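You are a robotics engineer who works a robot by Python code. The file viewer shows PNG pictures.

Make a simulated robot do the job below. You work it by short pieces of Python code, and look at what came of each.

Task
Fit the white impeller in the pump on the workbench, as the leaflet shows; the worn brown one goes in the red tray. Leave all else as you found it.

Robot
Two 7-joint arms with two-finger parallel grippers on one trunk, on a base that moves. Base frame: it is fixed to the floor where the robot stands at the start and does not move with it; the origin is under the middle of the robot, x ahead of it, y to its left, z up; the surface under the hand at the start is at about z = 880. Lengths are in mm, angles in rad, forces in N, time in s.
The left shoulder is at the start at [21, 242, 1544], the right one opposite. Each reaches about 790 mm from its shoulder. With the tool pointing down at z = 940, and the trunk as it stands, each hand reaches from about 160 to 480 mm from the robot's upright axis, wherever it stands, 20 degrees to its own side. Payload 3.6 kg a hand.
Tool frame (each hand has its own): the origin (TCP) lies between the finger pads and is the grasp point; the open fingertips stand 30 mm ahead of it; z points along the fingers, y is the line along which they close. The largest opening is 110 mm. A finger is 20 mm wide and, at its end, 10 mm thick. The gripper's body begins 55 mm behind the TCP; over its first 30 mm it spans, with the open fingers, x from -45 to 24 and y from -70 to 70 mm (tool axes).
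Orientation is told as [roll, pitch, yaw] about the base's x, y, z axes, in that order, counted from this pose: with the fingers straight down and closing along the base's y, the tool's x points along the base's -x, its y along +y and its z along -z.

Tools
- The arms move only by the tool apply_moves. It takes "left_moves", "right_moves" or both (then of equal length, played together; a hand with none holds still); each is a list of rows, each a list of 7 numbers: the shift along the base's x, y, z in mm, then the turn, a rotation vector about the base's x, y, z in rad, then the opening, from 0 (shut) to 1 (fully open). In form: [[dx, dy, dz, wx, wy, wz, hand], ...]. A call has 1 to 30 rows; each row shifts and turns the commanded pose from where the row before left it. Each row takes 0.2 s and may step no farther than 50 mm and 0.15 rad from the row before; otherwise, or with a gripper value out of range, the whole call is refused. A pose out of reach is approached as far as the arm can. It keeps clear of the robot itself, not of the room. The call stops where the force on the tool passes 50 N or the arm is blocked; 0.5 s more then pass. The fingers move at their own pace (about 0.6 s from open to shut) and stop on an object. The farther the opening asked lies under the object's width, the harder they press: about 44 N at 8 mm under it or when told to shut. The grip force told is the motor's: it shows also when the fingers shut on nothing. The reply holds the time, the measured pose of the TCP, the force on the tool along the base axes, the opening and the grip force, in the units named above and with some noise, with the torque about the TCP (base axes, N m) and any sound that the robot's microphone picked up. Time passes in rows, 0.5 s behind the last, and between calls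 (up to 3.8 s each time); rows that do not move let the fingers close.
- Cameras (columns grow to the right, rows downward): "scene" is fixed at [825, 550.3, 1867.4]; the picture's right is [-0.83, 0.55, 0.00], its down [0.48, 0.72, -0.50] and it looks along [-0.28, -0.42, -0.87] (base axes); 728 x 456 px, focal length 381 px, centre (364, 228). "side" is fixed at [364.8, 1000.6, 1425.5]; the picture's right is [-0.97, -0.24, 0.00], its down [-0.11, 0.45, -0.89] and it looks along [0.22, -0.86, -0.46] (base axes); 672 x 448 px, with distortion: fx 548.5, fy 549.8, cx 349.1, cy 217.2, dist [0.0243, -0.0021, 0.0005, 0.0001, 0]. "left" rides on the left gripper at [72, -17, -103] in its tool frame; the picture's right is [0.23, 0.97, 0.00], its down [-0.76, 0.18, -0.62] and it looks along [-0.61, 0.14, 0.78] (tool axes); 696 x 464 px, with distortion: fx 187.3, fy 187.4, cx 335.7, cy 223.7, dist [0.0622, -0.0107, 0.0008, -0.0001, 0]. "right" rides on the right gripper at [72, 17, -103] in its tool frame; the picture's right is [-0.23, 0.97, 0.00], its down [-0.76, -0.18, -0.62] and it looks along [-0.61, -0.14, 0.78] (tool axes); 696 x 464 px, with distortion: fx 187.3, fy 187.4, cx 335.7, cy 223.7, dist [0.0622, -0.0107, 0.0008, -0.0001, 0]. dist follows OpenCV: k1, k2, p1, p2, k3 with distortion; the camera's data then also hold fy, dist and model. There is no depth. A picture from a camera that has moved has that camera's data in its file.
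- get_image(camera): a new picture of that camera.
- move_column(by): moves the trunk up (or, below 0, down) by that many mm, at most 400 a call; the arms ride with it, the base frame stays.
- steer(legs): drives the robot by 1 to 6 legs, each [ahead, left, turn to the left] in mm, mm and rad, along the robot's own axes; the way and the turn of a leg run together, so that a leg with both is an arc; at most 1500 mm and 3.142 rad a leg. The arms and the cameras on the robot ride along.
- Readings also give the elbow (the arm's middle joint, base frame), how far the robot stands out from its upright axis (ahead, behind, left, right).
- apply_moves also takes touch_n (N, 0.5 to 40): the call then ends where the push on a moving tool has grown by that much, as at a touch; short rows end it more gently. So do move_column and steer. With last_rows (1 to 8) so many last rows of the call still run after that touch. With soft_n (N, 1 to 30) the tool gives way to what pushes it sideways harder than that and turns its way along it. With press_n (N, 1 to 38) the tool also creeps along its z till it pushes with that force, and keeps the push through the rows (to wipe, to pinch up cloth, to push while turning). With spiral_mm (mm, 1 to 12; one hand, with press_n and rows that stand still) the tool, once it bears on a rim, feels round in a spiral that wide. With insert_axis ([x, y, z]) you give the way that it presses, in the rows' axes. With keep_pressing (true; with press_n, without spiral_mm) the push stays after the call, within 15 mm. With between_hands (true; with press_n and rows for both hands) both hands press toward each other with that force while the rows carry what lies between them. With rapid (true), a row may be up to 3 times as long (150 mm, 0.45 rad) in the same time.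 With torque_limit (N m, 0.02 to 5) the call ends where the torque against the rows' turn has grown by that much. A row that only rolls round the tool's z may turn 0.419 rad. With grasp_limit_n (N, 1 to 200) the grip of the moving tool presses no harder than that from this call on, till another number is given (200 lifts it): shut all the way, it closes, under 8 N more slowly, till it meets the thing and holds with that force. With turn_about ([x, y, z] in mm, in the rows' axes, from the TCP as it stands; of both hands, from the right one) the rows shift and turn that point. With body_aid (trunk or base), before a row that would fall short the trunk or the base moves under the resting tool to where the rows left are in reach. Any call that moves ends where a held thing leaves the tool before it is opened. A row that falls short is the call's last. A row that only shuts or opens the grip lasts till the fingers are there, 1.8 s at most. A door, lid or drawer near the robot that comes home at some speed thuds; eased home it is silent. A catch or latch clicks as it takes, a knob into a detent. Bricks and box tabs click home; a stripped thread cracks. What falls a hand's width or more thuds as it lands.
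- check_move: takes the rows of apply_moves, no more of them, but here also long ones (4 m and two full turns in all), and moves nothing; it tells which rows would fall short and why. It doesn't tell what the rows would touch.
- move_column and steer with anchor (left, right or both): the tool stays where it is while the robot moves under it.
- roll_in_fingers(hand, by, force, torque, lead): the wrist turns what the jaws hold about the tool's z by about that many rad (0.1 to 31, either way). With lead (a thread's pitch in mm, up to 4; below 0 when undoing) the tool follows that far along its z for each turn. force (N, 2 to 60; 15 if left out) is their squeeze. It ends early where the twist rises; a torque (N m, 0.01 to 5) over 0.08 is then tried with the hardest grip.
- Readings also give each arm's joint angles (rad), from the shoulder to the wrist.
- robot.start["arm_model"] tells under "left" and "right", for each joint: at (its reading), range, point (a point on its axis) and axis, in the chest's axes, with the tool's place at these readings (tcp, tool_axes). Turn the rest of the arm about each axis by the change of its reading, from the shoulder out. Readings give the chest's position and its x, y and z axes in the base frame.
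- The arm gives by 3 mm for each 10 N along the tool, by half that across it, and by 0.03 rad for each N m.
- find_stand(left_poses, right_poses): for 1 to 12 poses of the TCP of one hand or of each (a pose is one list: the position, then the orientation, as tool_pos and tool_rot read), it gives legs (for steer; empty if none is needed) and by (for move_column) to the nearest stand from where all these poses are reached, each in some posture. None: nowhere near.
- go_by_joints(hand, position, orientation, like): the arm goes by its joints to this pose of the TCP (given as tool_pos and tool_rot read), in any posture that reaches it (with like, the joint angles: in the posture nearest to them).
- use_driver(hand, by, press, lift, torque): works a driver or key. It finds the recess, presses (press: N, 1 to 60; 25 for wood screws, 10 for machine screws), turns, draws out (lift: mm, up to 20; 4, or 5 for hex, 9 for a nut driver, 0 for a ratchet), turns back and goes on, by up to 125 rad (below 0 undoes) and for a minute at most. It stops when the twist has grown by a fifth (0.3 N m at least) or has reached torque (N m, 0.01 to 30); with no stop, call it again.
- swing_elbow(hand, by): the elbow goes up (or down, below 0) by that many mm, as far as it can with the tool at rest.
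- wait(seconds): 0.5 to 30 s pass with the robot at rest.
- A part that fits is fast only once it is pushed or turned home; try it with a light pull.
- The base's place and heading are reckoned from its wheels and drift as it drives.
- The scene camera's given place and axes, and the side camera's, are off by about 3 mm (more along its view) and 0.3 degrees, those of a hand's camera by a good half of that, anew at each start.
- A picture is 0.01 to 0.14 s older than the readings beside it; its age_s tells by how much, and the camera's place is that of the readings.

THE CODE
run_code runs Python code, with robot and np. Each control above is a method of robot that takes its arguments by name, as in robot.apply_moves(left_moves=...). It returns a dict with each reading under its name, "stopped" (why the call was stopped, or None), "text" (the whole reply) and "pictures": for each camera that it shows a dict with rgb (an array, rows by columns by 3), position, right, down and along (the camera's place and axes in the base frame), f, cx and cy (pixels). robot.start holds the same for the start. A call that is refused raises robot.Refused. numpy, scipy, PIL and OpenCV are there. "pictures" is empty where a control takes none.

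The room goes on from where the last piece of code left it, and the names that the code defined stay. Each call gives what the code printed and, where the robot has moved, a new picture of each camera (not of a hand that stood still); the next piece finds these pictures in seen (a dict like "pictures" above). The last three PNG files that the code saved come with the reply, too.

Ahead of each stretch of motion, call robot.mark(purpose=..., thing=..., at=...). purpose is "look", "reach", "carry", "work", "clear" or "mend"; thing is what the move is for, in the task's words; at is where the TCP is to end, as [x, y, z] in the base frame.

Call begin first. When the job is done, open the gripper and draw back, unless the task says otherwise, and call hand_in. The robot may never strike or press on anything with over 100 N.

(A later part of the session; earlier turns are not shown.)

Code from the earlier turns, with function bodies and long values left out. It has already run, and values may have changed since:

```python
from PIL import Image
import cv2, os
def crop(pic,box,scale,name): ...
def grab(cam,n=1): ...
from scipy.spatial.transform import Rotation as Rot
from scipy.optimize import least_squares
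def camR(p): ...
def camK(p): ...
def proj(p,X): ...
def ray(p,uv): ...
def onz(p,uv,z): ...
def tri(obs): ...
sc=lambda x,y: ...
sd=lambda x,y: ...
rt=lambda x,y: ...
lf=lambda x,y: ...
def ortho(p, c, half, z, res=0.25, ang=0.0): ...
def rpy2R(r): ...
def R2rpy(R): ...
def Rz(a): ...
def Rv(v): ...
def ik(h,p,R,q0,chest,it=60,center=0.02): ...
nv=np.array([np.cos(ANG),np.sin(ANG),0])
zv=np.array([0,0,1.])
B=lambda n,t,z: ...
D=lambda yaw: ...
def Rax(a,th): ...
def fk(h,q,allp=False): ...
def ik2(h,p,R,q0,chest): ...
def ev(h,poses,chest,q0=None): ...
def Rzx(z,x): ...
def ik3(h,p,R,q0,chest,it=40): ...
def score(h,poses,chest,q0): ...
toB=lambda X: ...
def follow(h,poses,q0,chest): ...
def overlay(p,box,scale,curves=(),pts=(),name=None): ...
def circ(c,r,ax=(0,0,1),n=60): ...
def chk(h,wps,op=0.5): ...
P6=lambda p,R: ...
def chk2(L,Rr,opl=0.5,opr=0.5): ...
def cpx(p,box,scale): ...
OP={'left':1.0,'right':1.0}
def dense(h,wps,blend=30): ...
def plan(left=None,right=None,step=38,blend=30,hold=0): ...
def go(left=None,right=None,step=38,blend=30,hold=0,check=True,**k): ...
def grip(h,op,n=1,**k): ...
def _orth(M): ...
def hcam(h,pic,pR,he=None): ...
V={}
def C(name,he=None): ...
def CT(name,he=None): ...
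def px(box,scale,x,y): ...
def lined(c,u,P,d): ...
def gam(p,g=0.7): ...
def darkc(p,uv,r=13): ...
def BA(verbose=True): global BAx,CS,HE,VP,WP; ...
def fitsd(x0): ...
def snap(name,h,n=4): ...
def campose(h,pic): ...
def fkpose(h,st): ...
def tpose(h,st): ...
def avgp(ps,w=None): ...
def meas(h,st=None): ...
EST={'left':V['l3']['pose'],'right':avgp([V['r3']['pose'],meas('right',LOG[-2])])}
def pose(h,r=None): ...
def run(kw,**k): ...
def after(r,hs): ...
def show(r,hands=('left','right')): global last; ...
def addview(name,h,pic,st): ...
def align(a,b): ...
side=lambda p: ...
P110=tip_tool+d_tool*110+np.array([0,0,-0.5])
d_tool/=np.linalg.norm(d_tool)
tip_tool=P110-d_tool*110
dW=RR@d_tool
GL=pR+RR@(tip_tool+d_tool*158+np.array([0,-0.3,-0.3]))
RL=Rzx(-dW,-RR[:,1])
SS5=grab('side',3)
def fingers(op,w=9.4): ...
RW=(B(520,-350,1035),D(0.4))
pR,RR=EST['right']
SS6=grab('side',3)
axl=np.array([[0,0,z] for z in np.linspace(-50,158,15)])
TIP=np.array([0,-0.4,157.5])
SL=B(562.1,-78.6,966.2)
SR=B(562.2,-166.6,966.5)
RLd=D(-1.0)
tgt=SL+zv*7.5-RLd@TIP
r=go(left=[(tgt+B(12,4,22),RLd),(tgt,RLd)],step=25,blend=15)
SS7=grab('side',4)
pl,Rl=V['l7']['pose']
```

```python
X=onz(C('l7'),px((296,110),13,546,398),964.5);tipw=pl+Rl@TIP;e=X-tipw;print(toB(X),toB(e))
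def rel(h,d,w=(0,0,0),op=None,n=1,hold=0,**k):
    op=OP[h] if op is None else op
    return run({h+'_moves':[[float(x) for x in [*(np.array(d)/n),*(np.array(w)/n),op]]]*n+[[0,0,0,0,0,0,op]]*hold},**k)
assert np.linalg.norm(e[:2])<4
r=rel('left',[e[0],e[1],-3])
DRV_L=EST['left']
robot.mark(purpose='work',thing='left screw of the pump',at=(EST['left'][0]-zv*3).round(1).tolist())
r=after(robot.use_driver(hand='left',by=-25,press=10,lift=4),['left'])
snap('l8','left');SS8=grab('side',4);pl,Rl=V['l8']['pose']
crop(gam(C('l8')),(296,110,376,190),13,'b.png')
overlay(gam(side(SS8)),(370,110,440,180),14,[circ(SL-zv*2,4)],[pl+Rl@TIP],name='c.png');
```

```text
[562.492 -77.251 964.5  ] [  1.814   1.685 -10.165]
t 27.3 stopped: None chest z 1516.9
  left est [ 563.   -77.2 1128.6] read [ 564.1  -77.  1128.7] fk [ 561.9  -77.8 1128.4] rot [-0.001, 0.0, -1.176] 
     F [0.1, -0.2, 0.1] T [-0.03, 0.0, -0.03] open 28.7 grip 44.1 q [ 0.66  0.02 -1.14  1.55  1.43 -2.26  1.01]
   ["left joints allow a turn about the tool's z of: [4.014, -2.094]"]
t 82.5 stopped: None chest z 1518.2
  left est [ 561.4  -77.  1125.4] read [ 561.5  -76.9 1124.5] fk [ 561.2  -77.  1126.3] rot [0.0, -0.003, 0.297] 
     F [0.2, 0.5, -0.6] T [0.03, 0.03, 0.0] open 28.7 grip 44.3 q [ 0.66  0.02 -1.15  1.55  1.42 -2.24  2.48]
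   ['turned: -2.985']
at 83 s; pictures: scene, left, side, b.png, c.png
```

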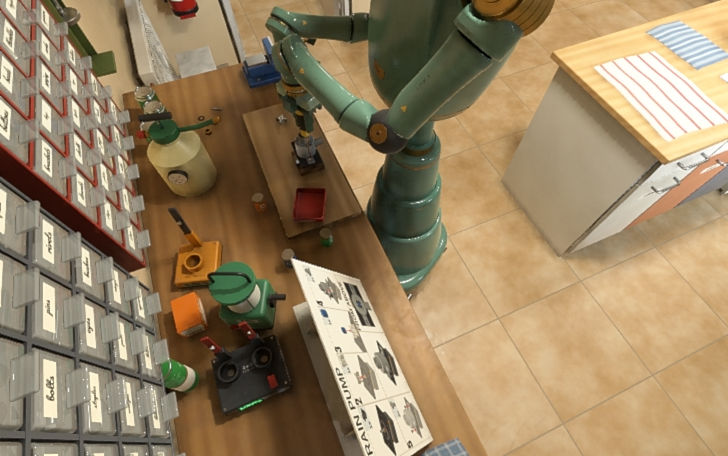

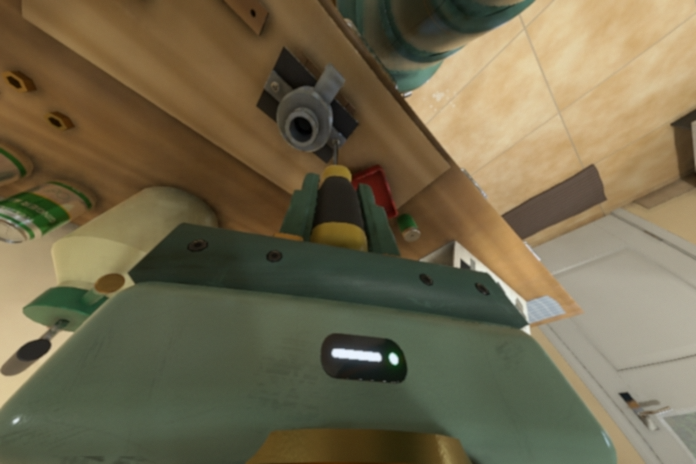

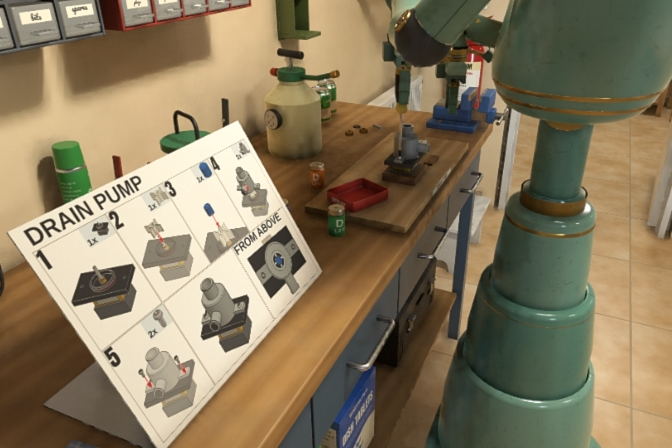

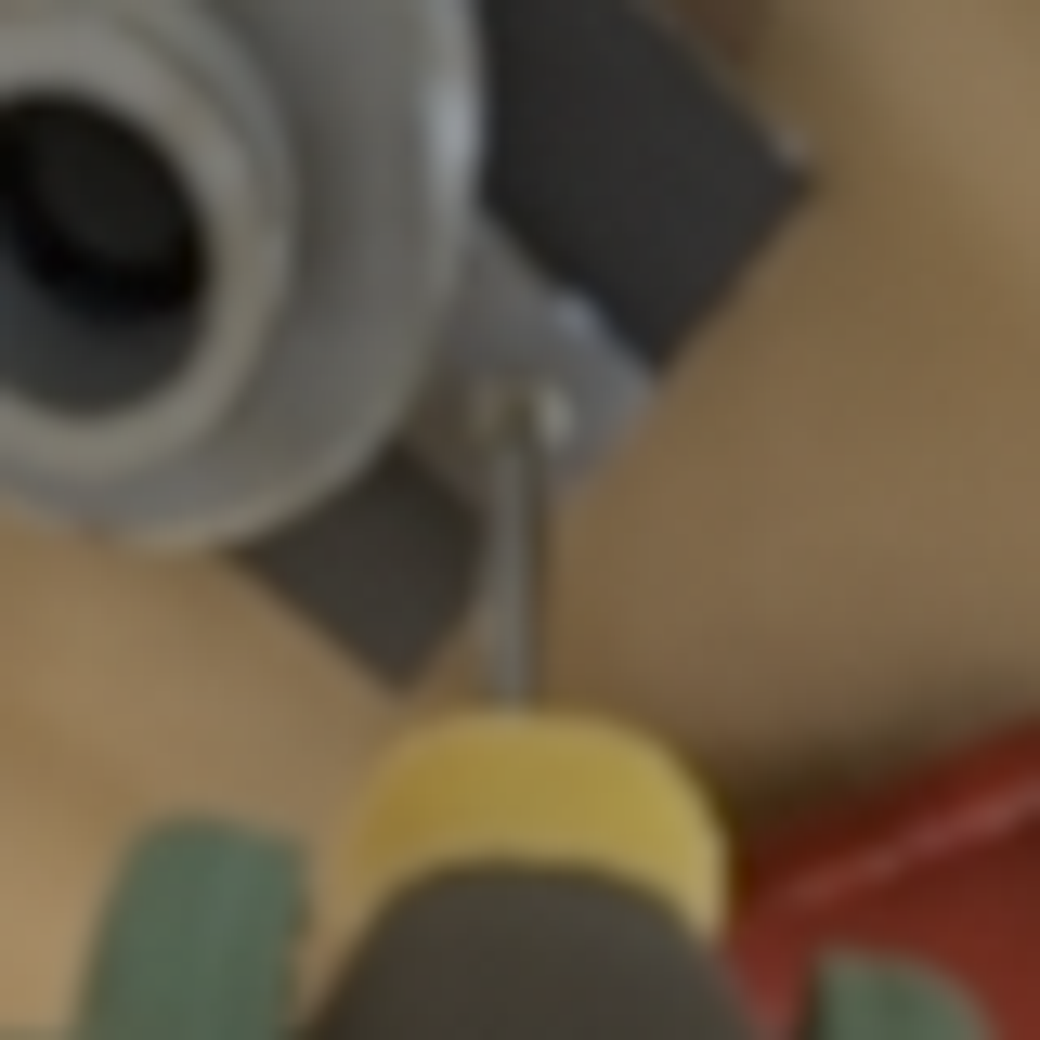

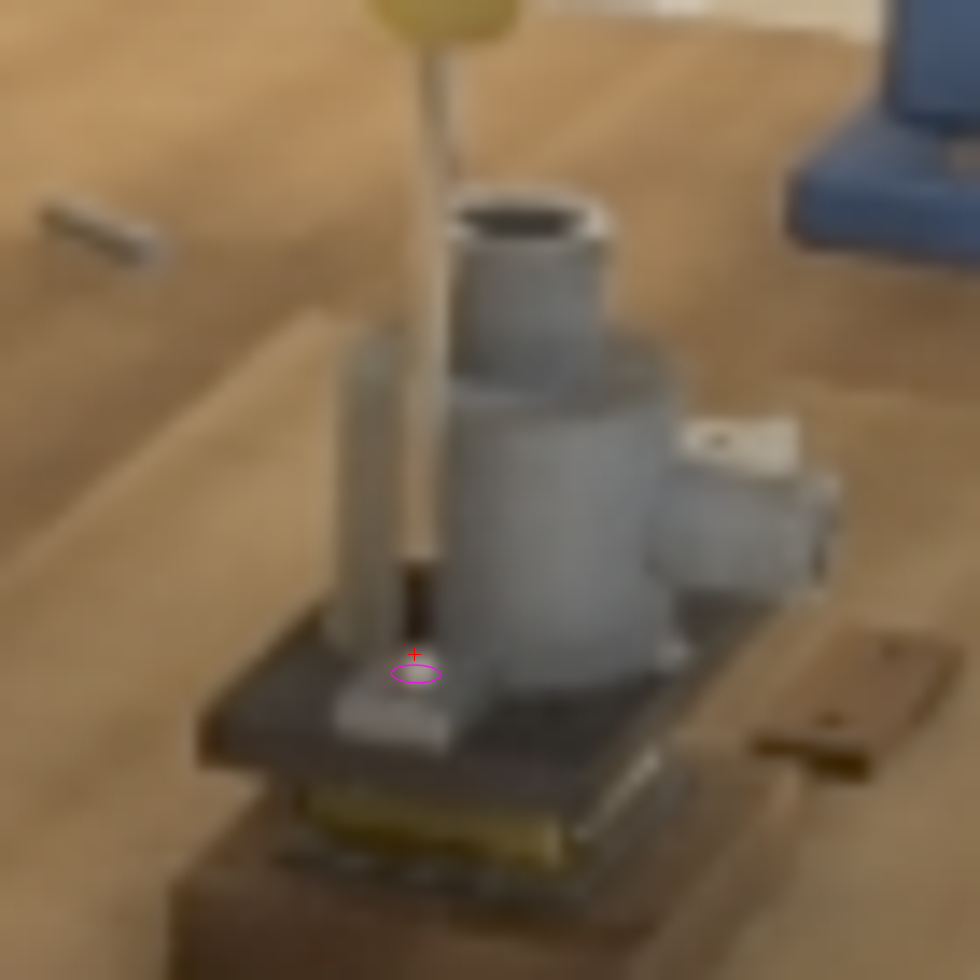

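```python
print(last['text']);print(last.keys())
```

```text
time: 82.5
left_tool_pos: [539.2, -174.6, 1124.5]
left_tool_rot: [0.0, -0.003, 0.297]
left_ft_force: [0.2, 0.5, -0.6]
left_torque: [0.03, 0.03, 0.0]
left_opening: 28.7
left_grip_force: 44.3
left_joint angles: [0.661, 0.023, -1.15, 1.546, 1.415, -2.241, 2.475]
left_elbow: [464.8, 102.7, 1275.9]
right_tool_pos: [450.8, -434.9, 1035.0]
right_tool_rot: [-0.002, 0.003, 0.221]
right_ft_force: [-0.1, 1.2, 0.6]
right_torque: [-0.02, 0.0, 0.01]
right_opening: 46.1
right_grip_force: 0.1
right_joint angles: [-0.098, -0.026, 0.241, 1.852, 2.377, 2.175, 1.742]
right_elbow: [186.0, -321.0, 1203.0]
trunk travel left (down, up): [-631.0, 132.0]
robot x, y, heading: [210.5, -78.6, -0.172]
stands out: [398.0, 297.0, 305.0, 372.0]
chest position: [211.5, -78.7, 1518.2]
chest axes: [[0.985, -0.1725, -0.0045], [0.1725, 0.985, 0.0002], [0.0044, -0.001, 1.0]]
turned: -2.985
dict_keys(['stopped', 'text', 'time', 'left_tool_pos', 'left_tool_rot', 'left_ft_force', 'left_torque', 'left_opening', 'left_grip_force', 'left_joint angles', 'left_elbow', 'right_tool_pos', 'right_tool_rot', 'right_ft_force', 'right_torque', 'right_opening', 'right_grip_force', 'right_joint angles', 'right_elbow', 'trunk travel left (down, up)', 'robot x, y, heading', 'stands out', 'chest position', 'chest axes', 'turned', 'pictures'])
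at 83 s; pictures: none, as the robot has not moved
```

```python
TURN={'L':[last['turned']],'R':[]}
def drv(k,by,**kw):
    r=after(robot.use_driver(hand='left',by=by,press=kw.pop('press',10),lift=kw.pop('lift',4),**kw),['left']);TURN[k].append(r.get('turned'));print(TURN[k]);return r
def lookdrv(S):
    global SSx
    snap('lx','left');SSx=grab('side',5);pl,Rl=V['lx']['pose'];print('tip',toB(pl+Rl@TIP))
    a=overlay(gam(C('lx')),(296,110,376,190),10);b=overlay(gam(side(SSx)),(380,125,430,175),16,[circ(S-zv*3,4)])
    Image.fromarray(np.hstack([a,b])).save('a.png')
r=drv('L',-22);lookdrv(SL)
```

```text
t 127.6 stopped: None chest z 1518.7
  left est [ 560.4  -76.5 1127.9] read [ 559.9  -77.2 1127.1] fk [ 560.8  -75.7 1128.7] rot [-0.001, 0.001, 0.018] 
     F [0.1, -1.0, -0.3] T [0.0, 0.0, 0.0] open 28.7 grip 43.5 q [ 0.78  0.07 -1.29  1.56  1.48 -2.11  2.22]
   ['turned: -15.882']
[-2.985, -15.882]
tip [560.388 -77.214 970.739]
at 128 s; pictures: scene, left, side, a.png
```

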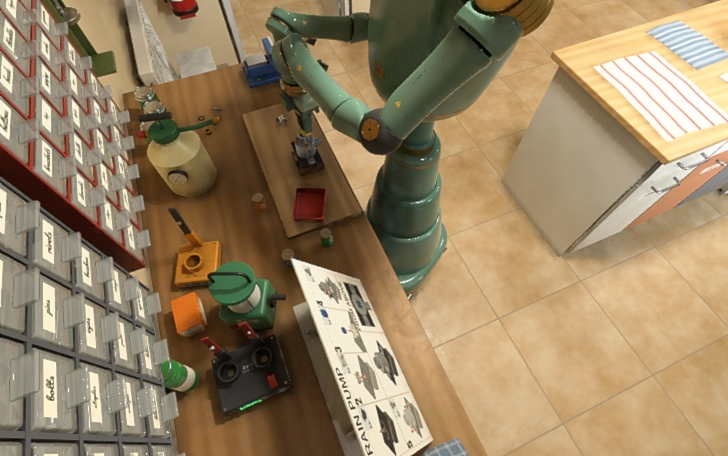

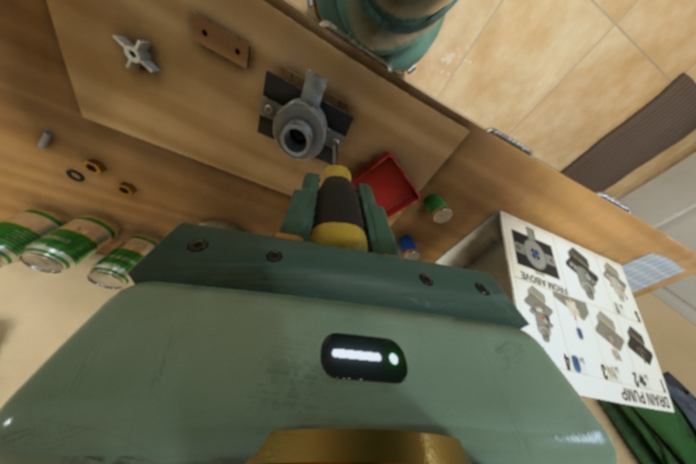

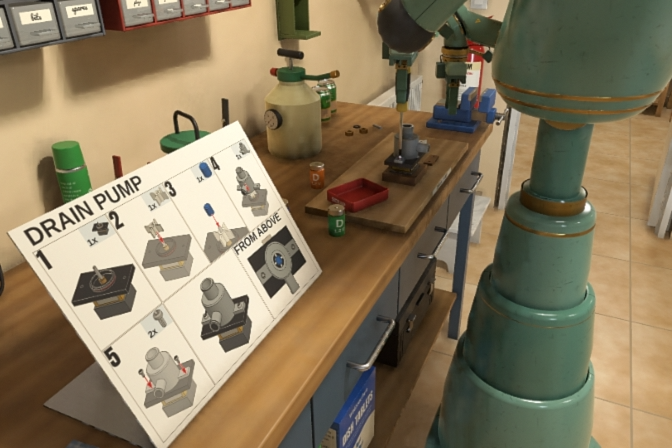

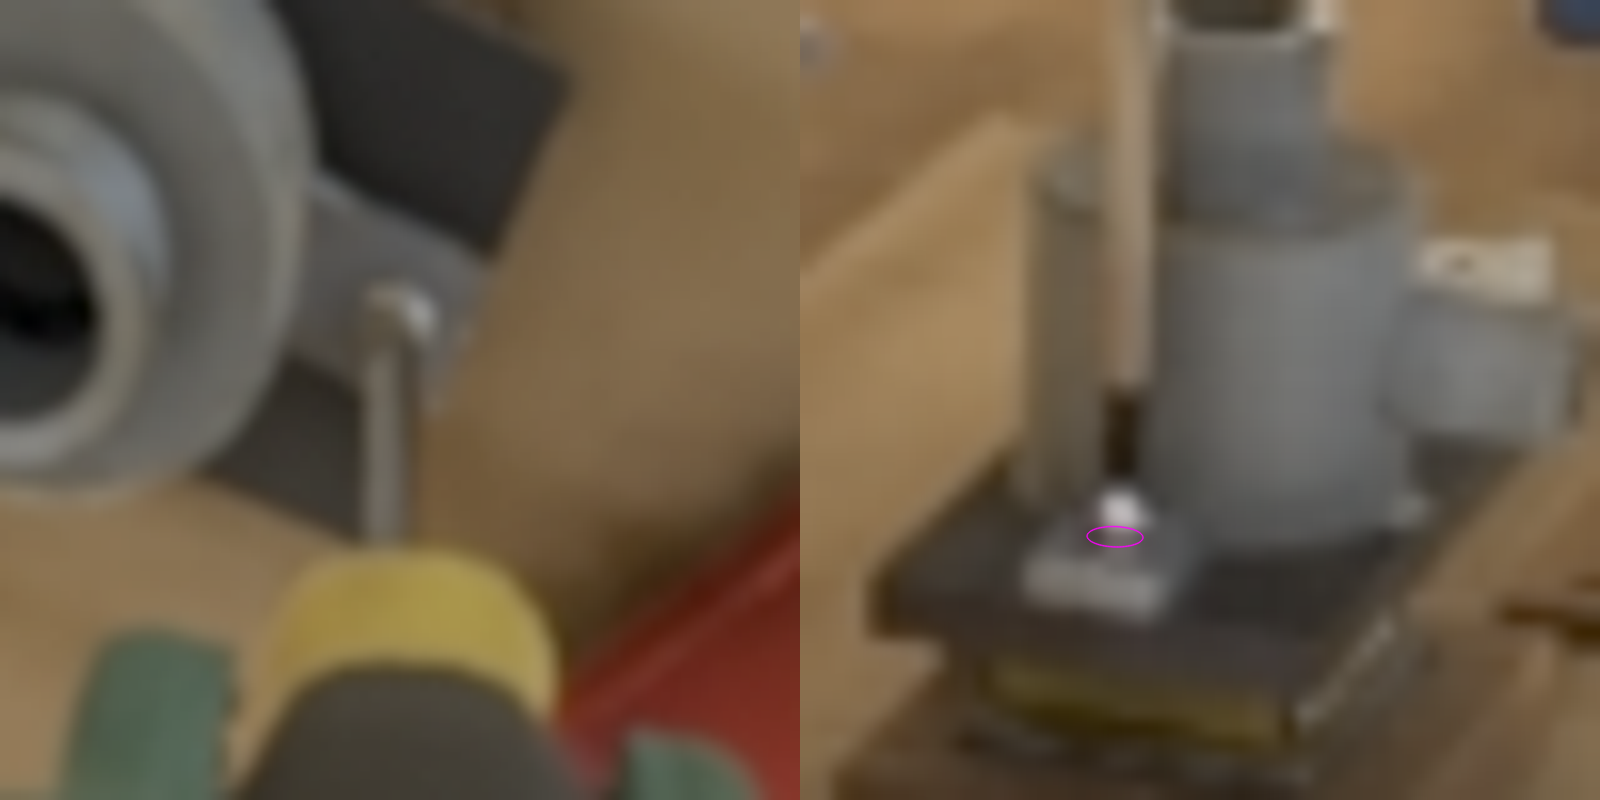

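```python
SSL=[SS8,SSx];V['l9']=V['lx']
def shift(a,b,box):
    A=cv2.cvtColor(a['rgbf'],cv2.COLOR_RGB2GRAY);Bb=cv2.cvtColor(b['rgbf'],cv2.COLOR_RGB2GRAY)
    from scipy.ndimage import map_coordinates
    Y,X=np.mgrid[box[1]:box[3],box[0]:box[2]]
    best=None
    for y0 in(-2,0,2):
        s=least_squares(lambda x:(map_coordinates(Bb,[Y+x[1],X+x[0]],order=3,mode='nearest')*x[2]+x[3]-A[Y,X]).ravel(),[0,y0,1,0],loss='soft_l1',f_scale=4,diff_step=None)
        if best is None or s.cost<best.cost:best=s
    return best.x[:2]
print('handle',shift(SS8,SSx,(397,92,410,112)),'plate',shift(SS7,SSx,(382,156,420,176)))
r=drv('L',-15.7);lookdrv(SL);SSL.append(SSx);V['l10']=V['lx']
print('handle',shift(SS8,SSx,(397,92,410,112)),'plate',shift(SS7,SSx,(382,156,420,176)))
print(proj(side(SSx),[SL+zv*110,SL+zv*111]))
```

```text
handle [ 0.014 -1.863] plate [0.138 0.138]
t 179.2 stopped: None chest z 1518.9
  left est [ 561.1  -76.7 1125. ] read [ 560.3  -76.6 1125. ] fk [ 561.9  -76.8 1124.9] rot [0.005, 0.002, -0.586] 
     F [0.1, -1.2, -0.3] T [-0.08, 0.0, 0.01] open 28.7 grip 43.7 q [ 0.88  0.09 -1.42  1.54  1.52 -1.98  1.62]
   ['turned: -15.673']
[-2.985, -15.882, -15.673]
tip [561.486 -76.188 967.587]
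handle [ 1.834 -1.781] plate [0.001 0.012]
[[401.235 109.916]
 [401.254 109.472]]
at 179 s; pictures: scene, left, side, a.png
```

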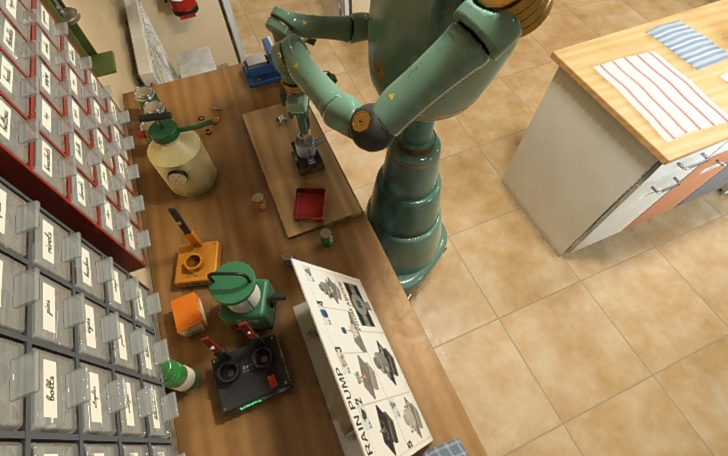

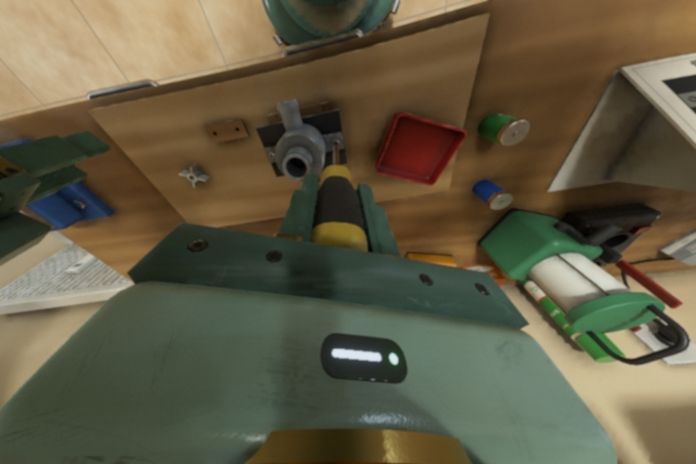

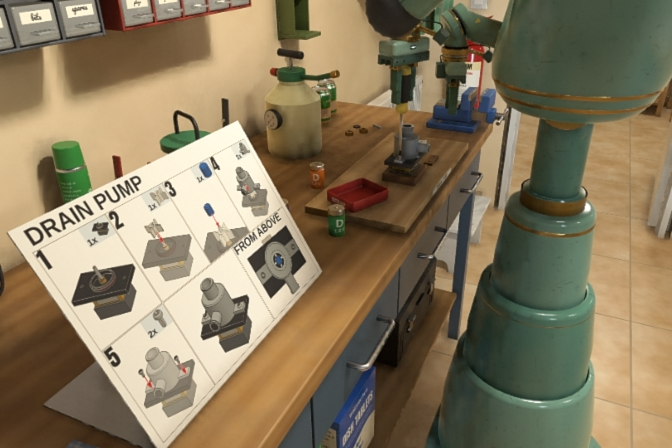

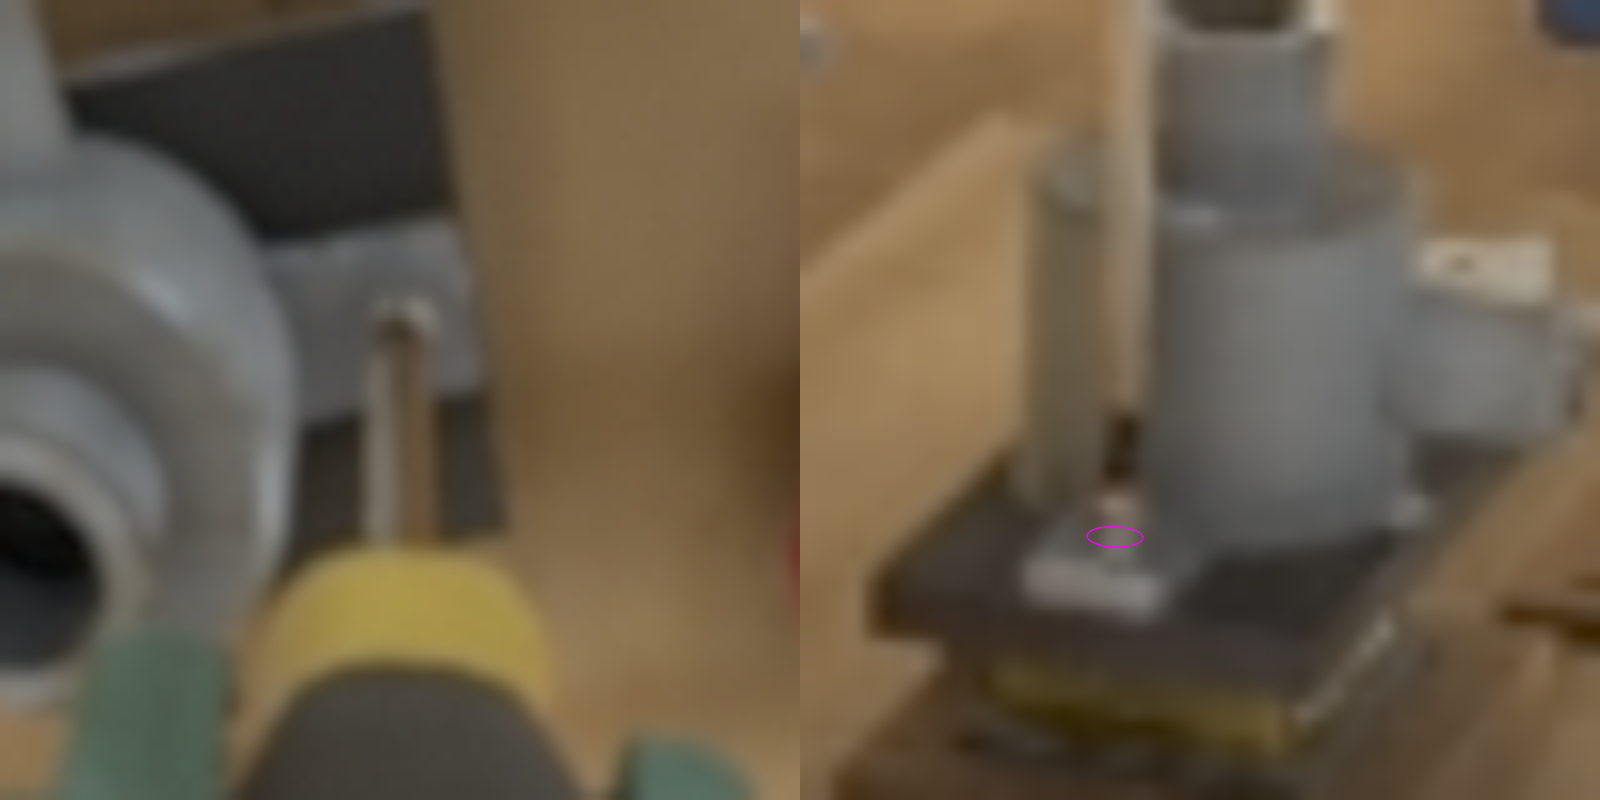

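```python
FELT_L=EST['left'];pl,Rl=EST['left'];RLd=D(-0.5)
tgt=B(561.4,-165.6,972.5)-RLd@TIP
robot.mark(purpose='reach',thing='right screw of the pump',at=tgt.round(1).tolist())
up=157.5
r=go(left=[(pl+zv*20,Rl),(B(597,-90,990+up),RLd),(B(608,-122,990+up),RLd),(B(597,-154,988+up),RLd),(tgt+B(2,0,10),RLd),(tgt,RLd)],step=20,blend=9)
snap('l11','left');SS11=grab('side',6);pl,Rl=V['l11']['pose']
a=overlay(gam(C('l11')),(306,110,406,190),13,[circ(SR-zv*2,4)],[pl+Rl@TIP],name='a.png')
crop(gam(C('l11')),(306,110,406,190),13,'b.png')
Image.fromarray(np.hstack([overlay(gam(side(s)),(380,135,420,175),18) for s in (SS6,SS11)])).save('c.png')
```

```text
t 181.7 stopped: None chest z 1518.9
  left est [ 561.6 -164.9 1129.3] read [ 562.4 -164.2 1128.4] fk [ 560.9 -165.2 1129.2] rot [-0.003, 0.002, -0.68] 
     F [0.5, 0.5, -0.9] T [0.05, -0.01, 0.0] open 28.7 grip 44.0 q [ 0.91 -0.2  -1.43  1.21  1.48 -1.92  1.48]
   ["left joints allow a turn about the tool's z of: [4.363, -1.571]"]
at 182 s; pictures: scene, left, side, a.png, b.png, c.png
```

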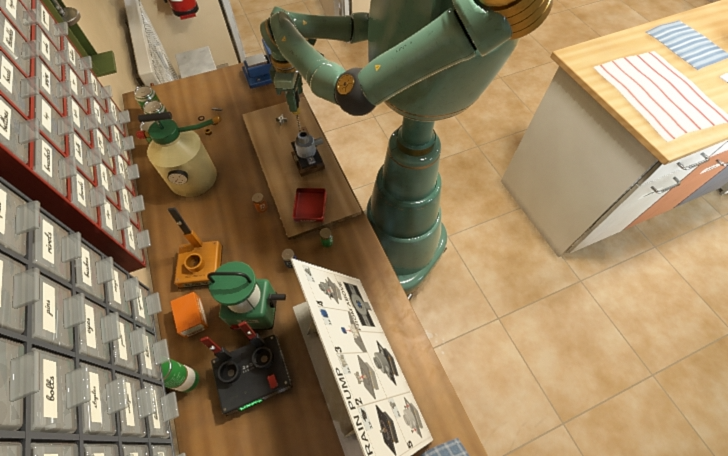

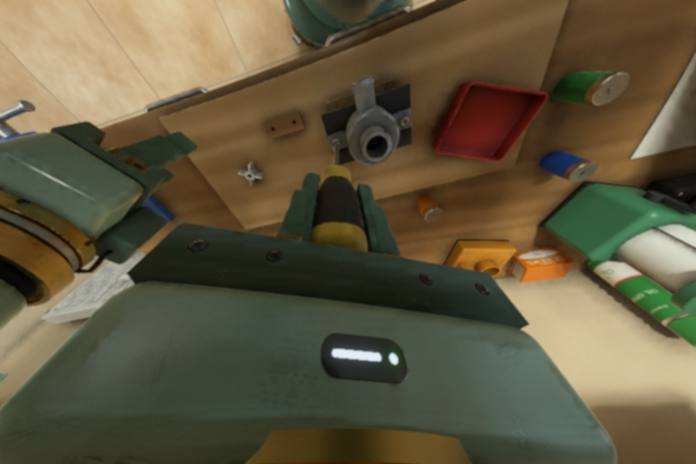

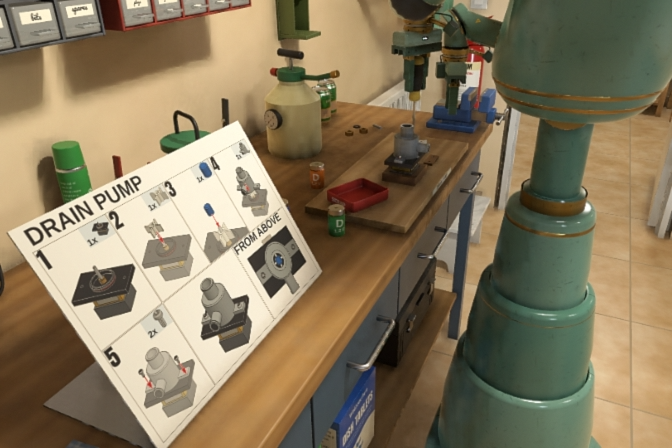

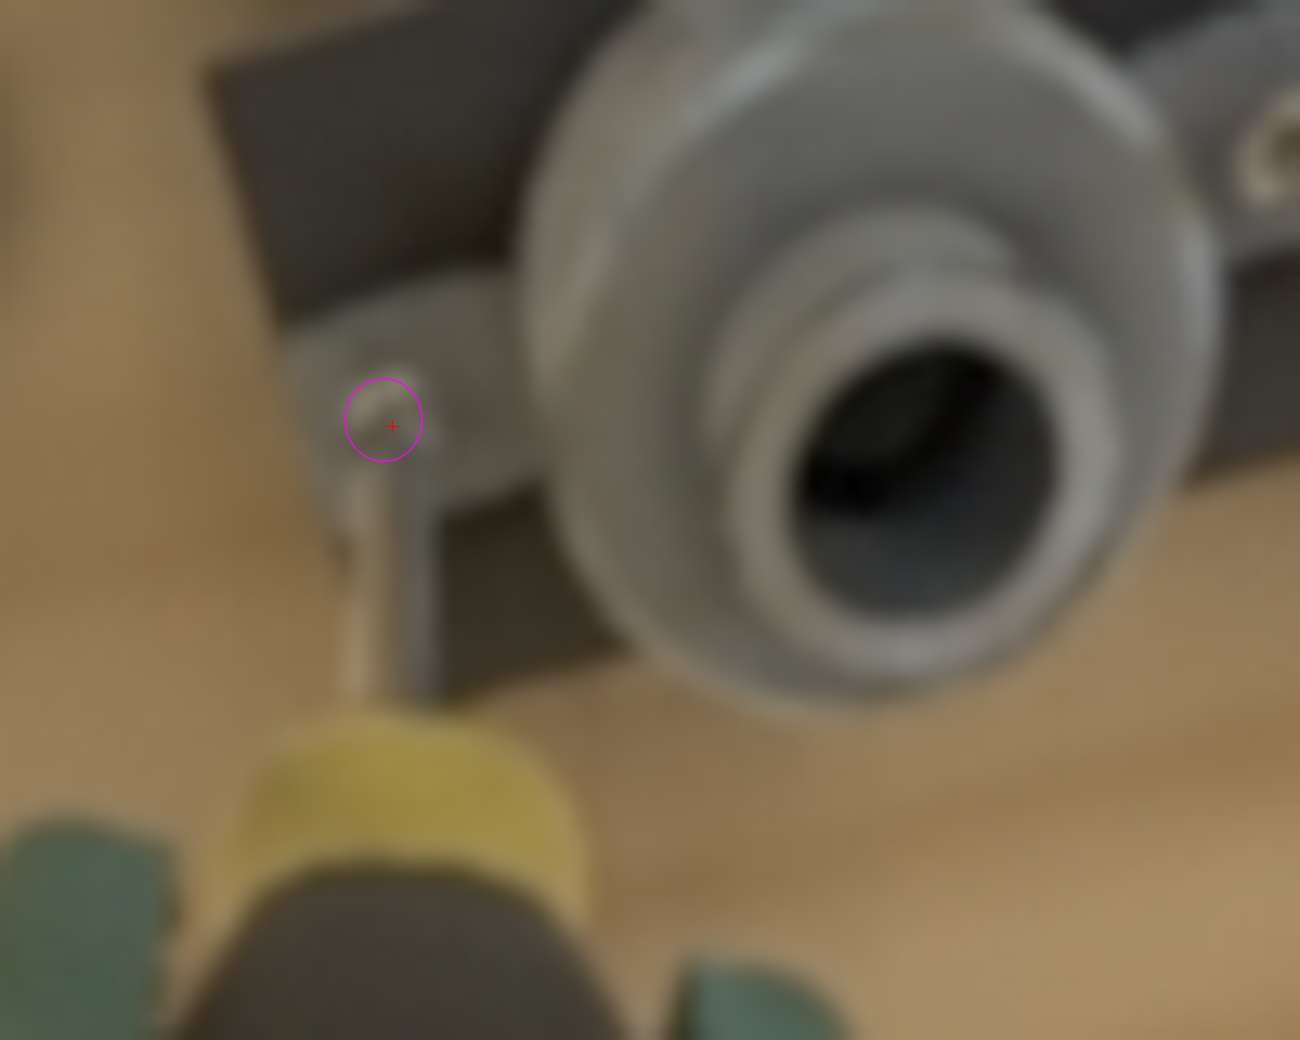

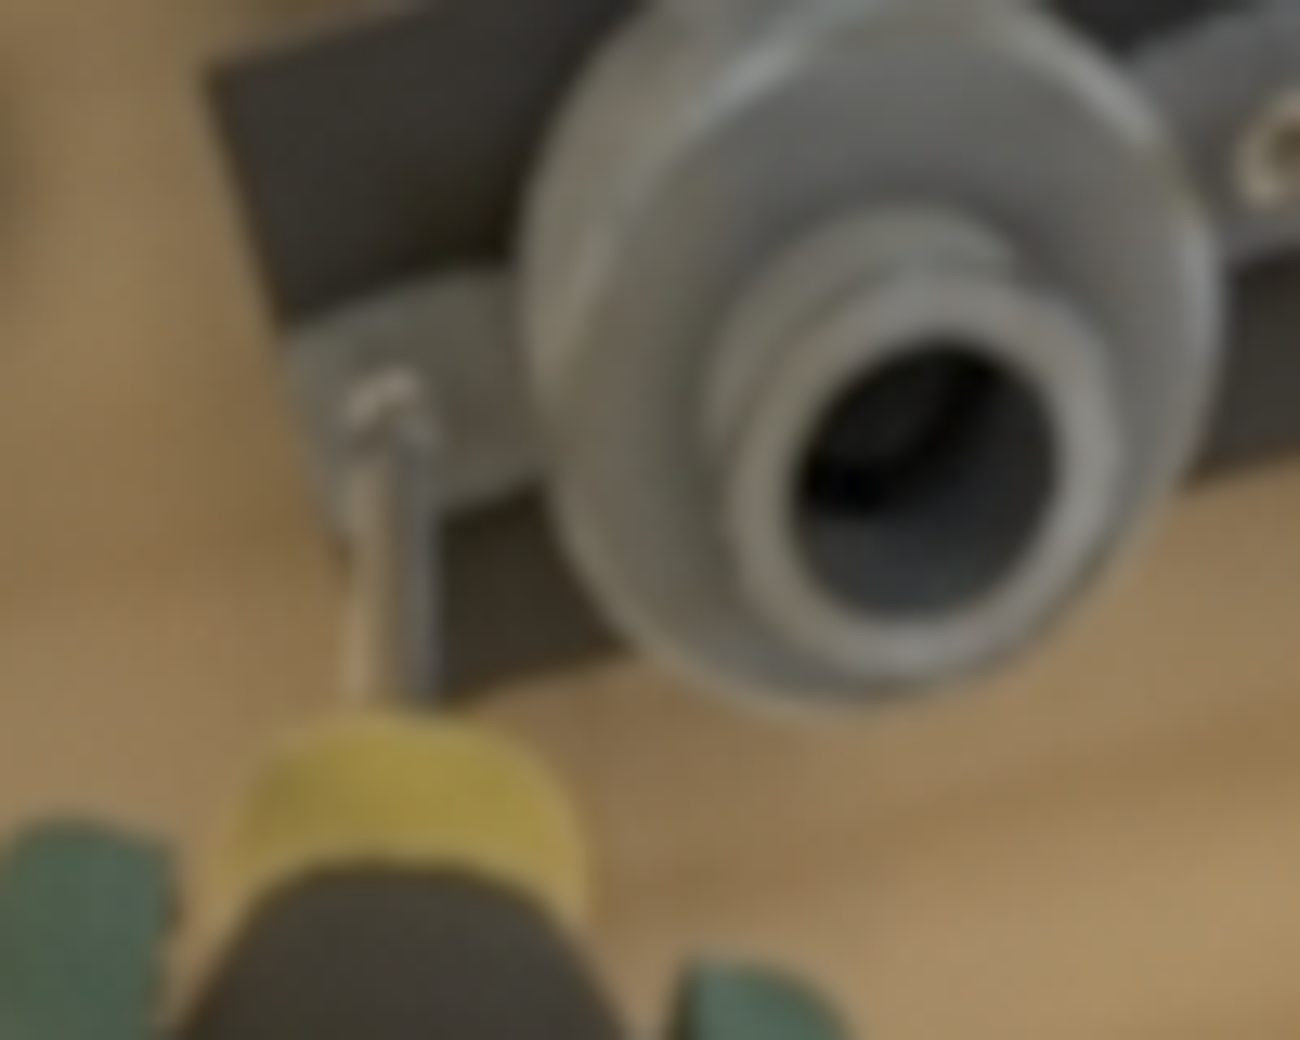

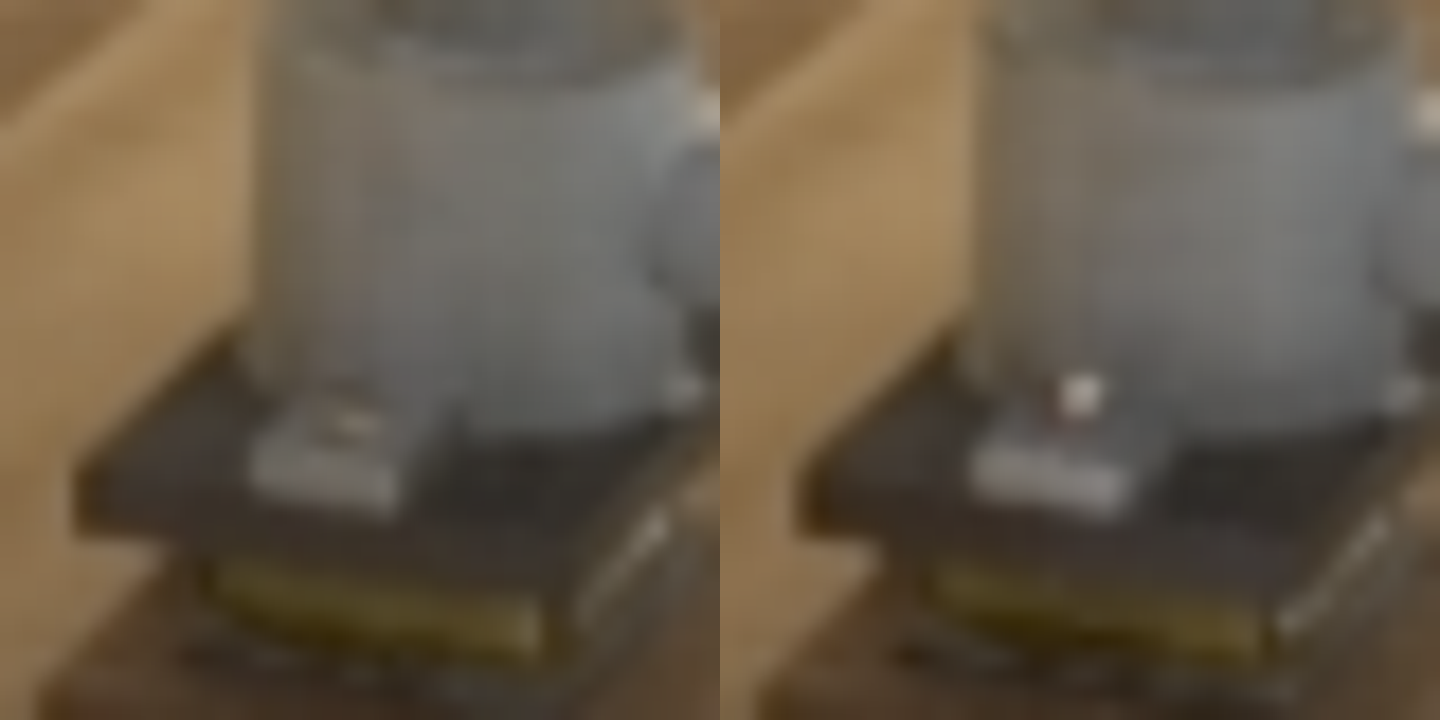

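```python
robot.mark(purpose='work',thing='right screw of the pump',at=(EST['left'][0]-zv*4).round(1).tolist())
r=drv('R',-28);SSR=[SS11,grab('side',5)];snap('l12','left')
def collar(s,S):
    c=side(s);zs=np.arange(1055,1085,0.1);uv=proj(c,np.array([[*(S+nv*dn)[:2],z] for z in zs for dn in(-7,-5,5,7)])).astype(np.float32)
    v=cv2.remap(s['rgbf'],uv[None,:,0],uv[None,:,1],cv2.INTER_LINEAR)[0].reshape(len(zs),4,3).mean(1);return zs,v
Image.fromarray(np.hstack([overlay(gam(side(s)),(395,80,435,150),14) for s in SSR])).save('c.png')
crop(gam(C('l12')),(296,110,376,190),10,'b.png')
```

```text
t 246.8 stopped: None chest z 1518.9
  left est [ 564.3 -163.8 1127.8] read [ 564.9 -163.7 1127.9] fk [ 563.7 -164.  1127.7] rot [0.001, 0.01, 0.113] 
     F [0.1, 1.1, -1.5] T [-0.01, -0.04, -0.01] open 28.7 grip 43.8 q [ 0.72 -0.25 -1.17  1.2   1.3  -2.11  2.2 ]
   ['turned: -8.762']
[-8.762]
at 247 s; pictures: scene, left, side, c.png, b.png
```

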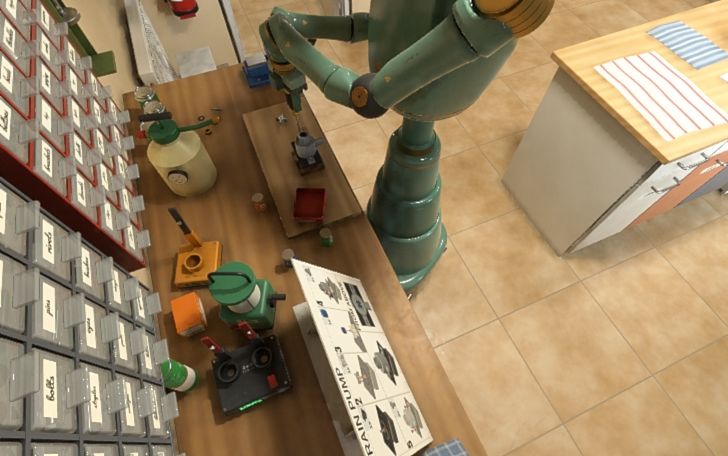

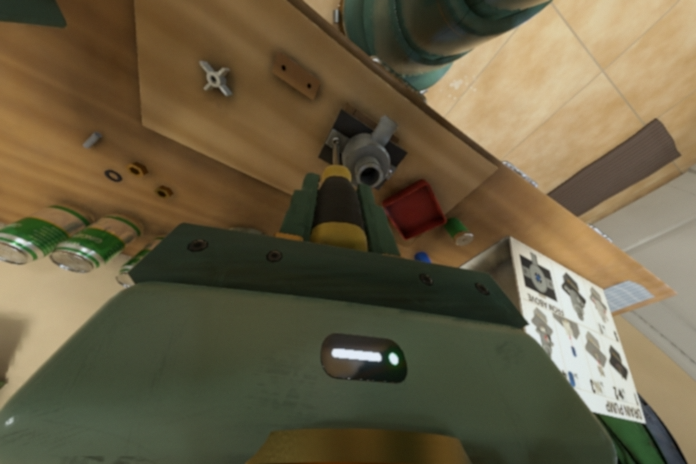

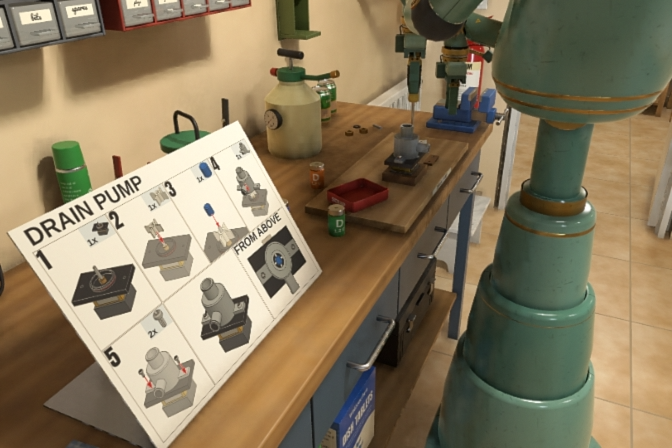

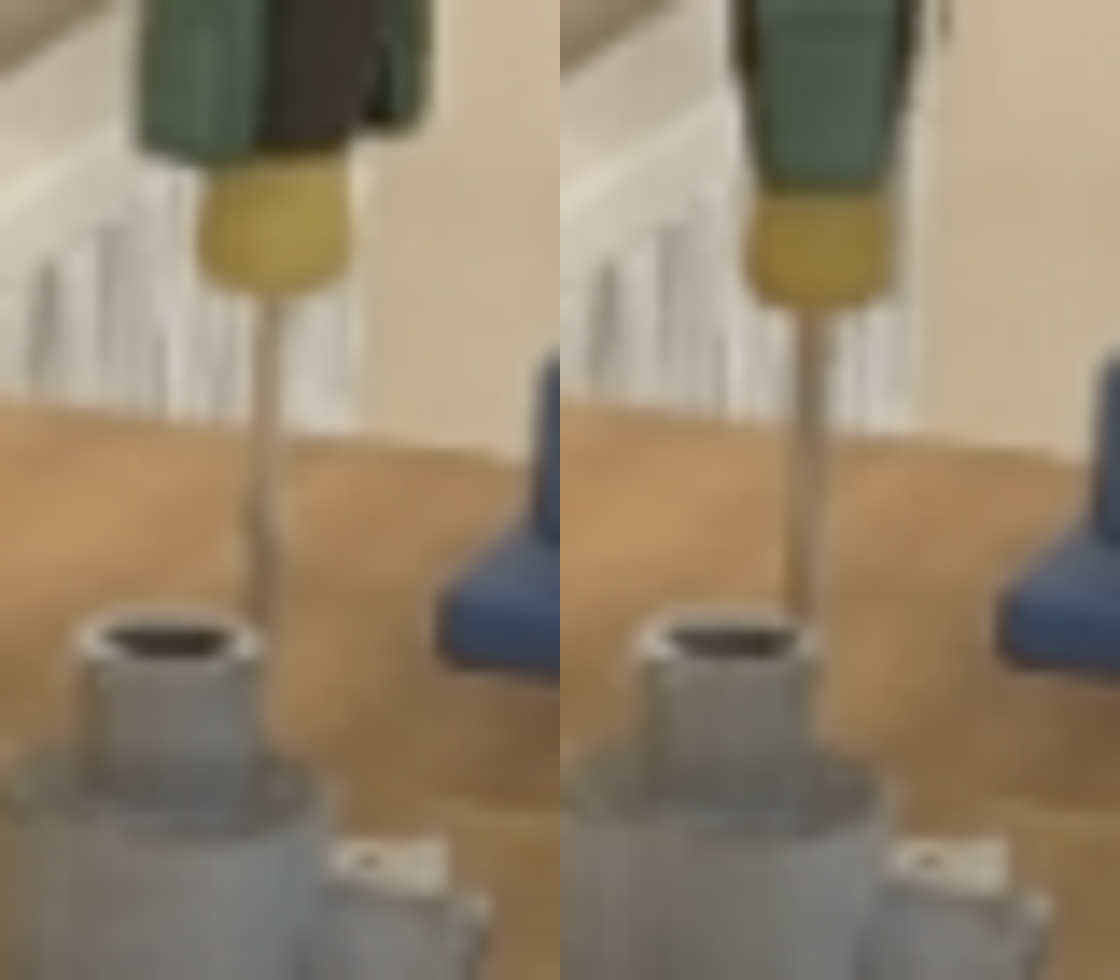

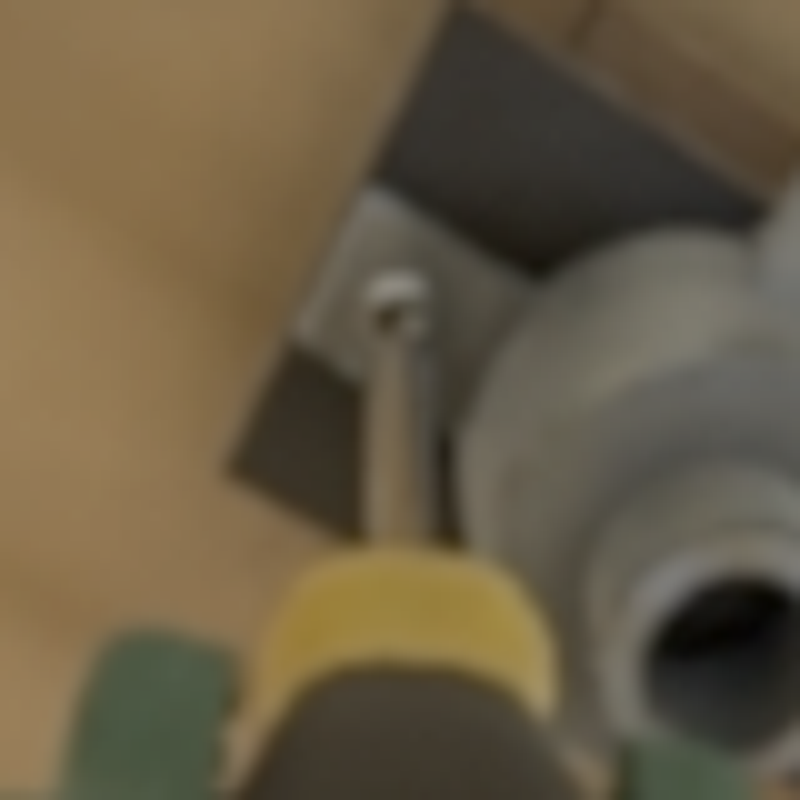

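```python
for i in range(3):
    rem=-28-sum(TURN['R'])
    if rem>-1.5:break
    r=drv('R',rem);SSR.append(grab('side',5));pl,Rl=EST['left'];print('tip',toB(pl+Rl@TIP))
    if r['stopped'] or 'amiss' in r['text']:break
snap('l13','left')
Image.fromarray(np.hstack([overlay(gam(side(s)),(395,80,435,150),10) for s in SSR])).save('c.png')
crop(gam(C('l13')),(296,90,426,190),10,'b.png')
```

```text
t 300.8 stopped: the arm was blocked; the commanded pose is now the measured one chest z 1518.8
  left est [ 563.3 -164.2 1122.9] read [ 564.  -164.  1122.7] fk [ 562.7 -164.4 1123.2] rot [-0.01, 0.004, -0.701] 
     F [-0.3, 0.3, 1.2] T [0.02, 0.0, 0.01] open 28.7 grip 44.1 q [ 0.65 -0.28 -1.09  1.19  1.21 -2.14  1.35]
   ['the left upper arm leant on something, up to 52 N', 'hardest press of base, trunk or arm so far: 49 N', 'stops so far: 1', 'stopped: the arm was blocked; the commanded pose is now the measured one', 'turned: -15.987']
[-8.762, -15.987]
tip [ 561.713 -165.493  965.457]
at 301 s; hardest press of base, trunk or arm so far: 49 N; pictures: scene, left, side, c.png, b.png
```

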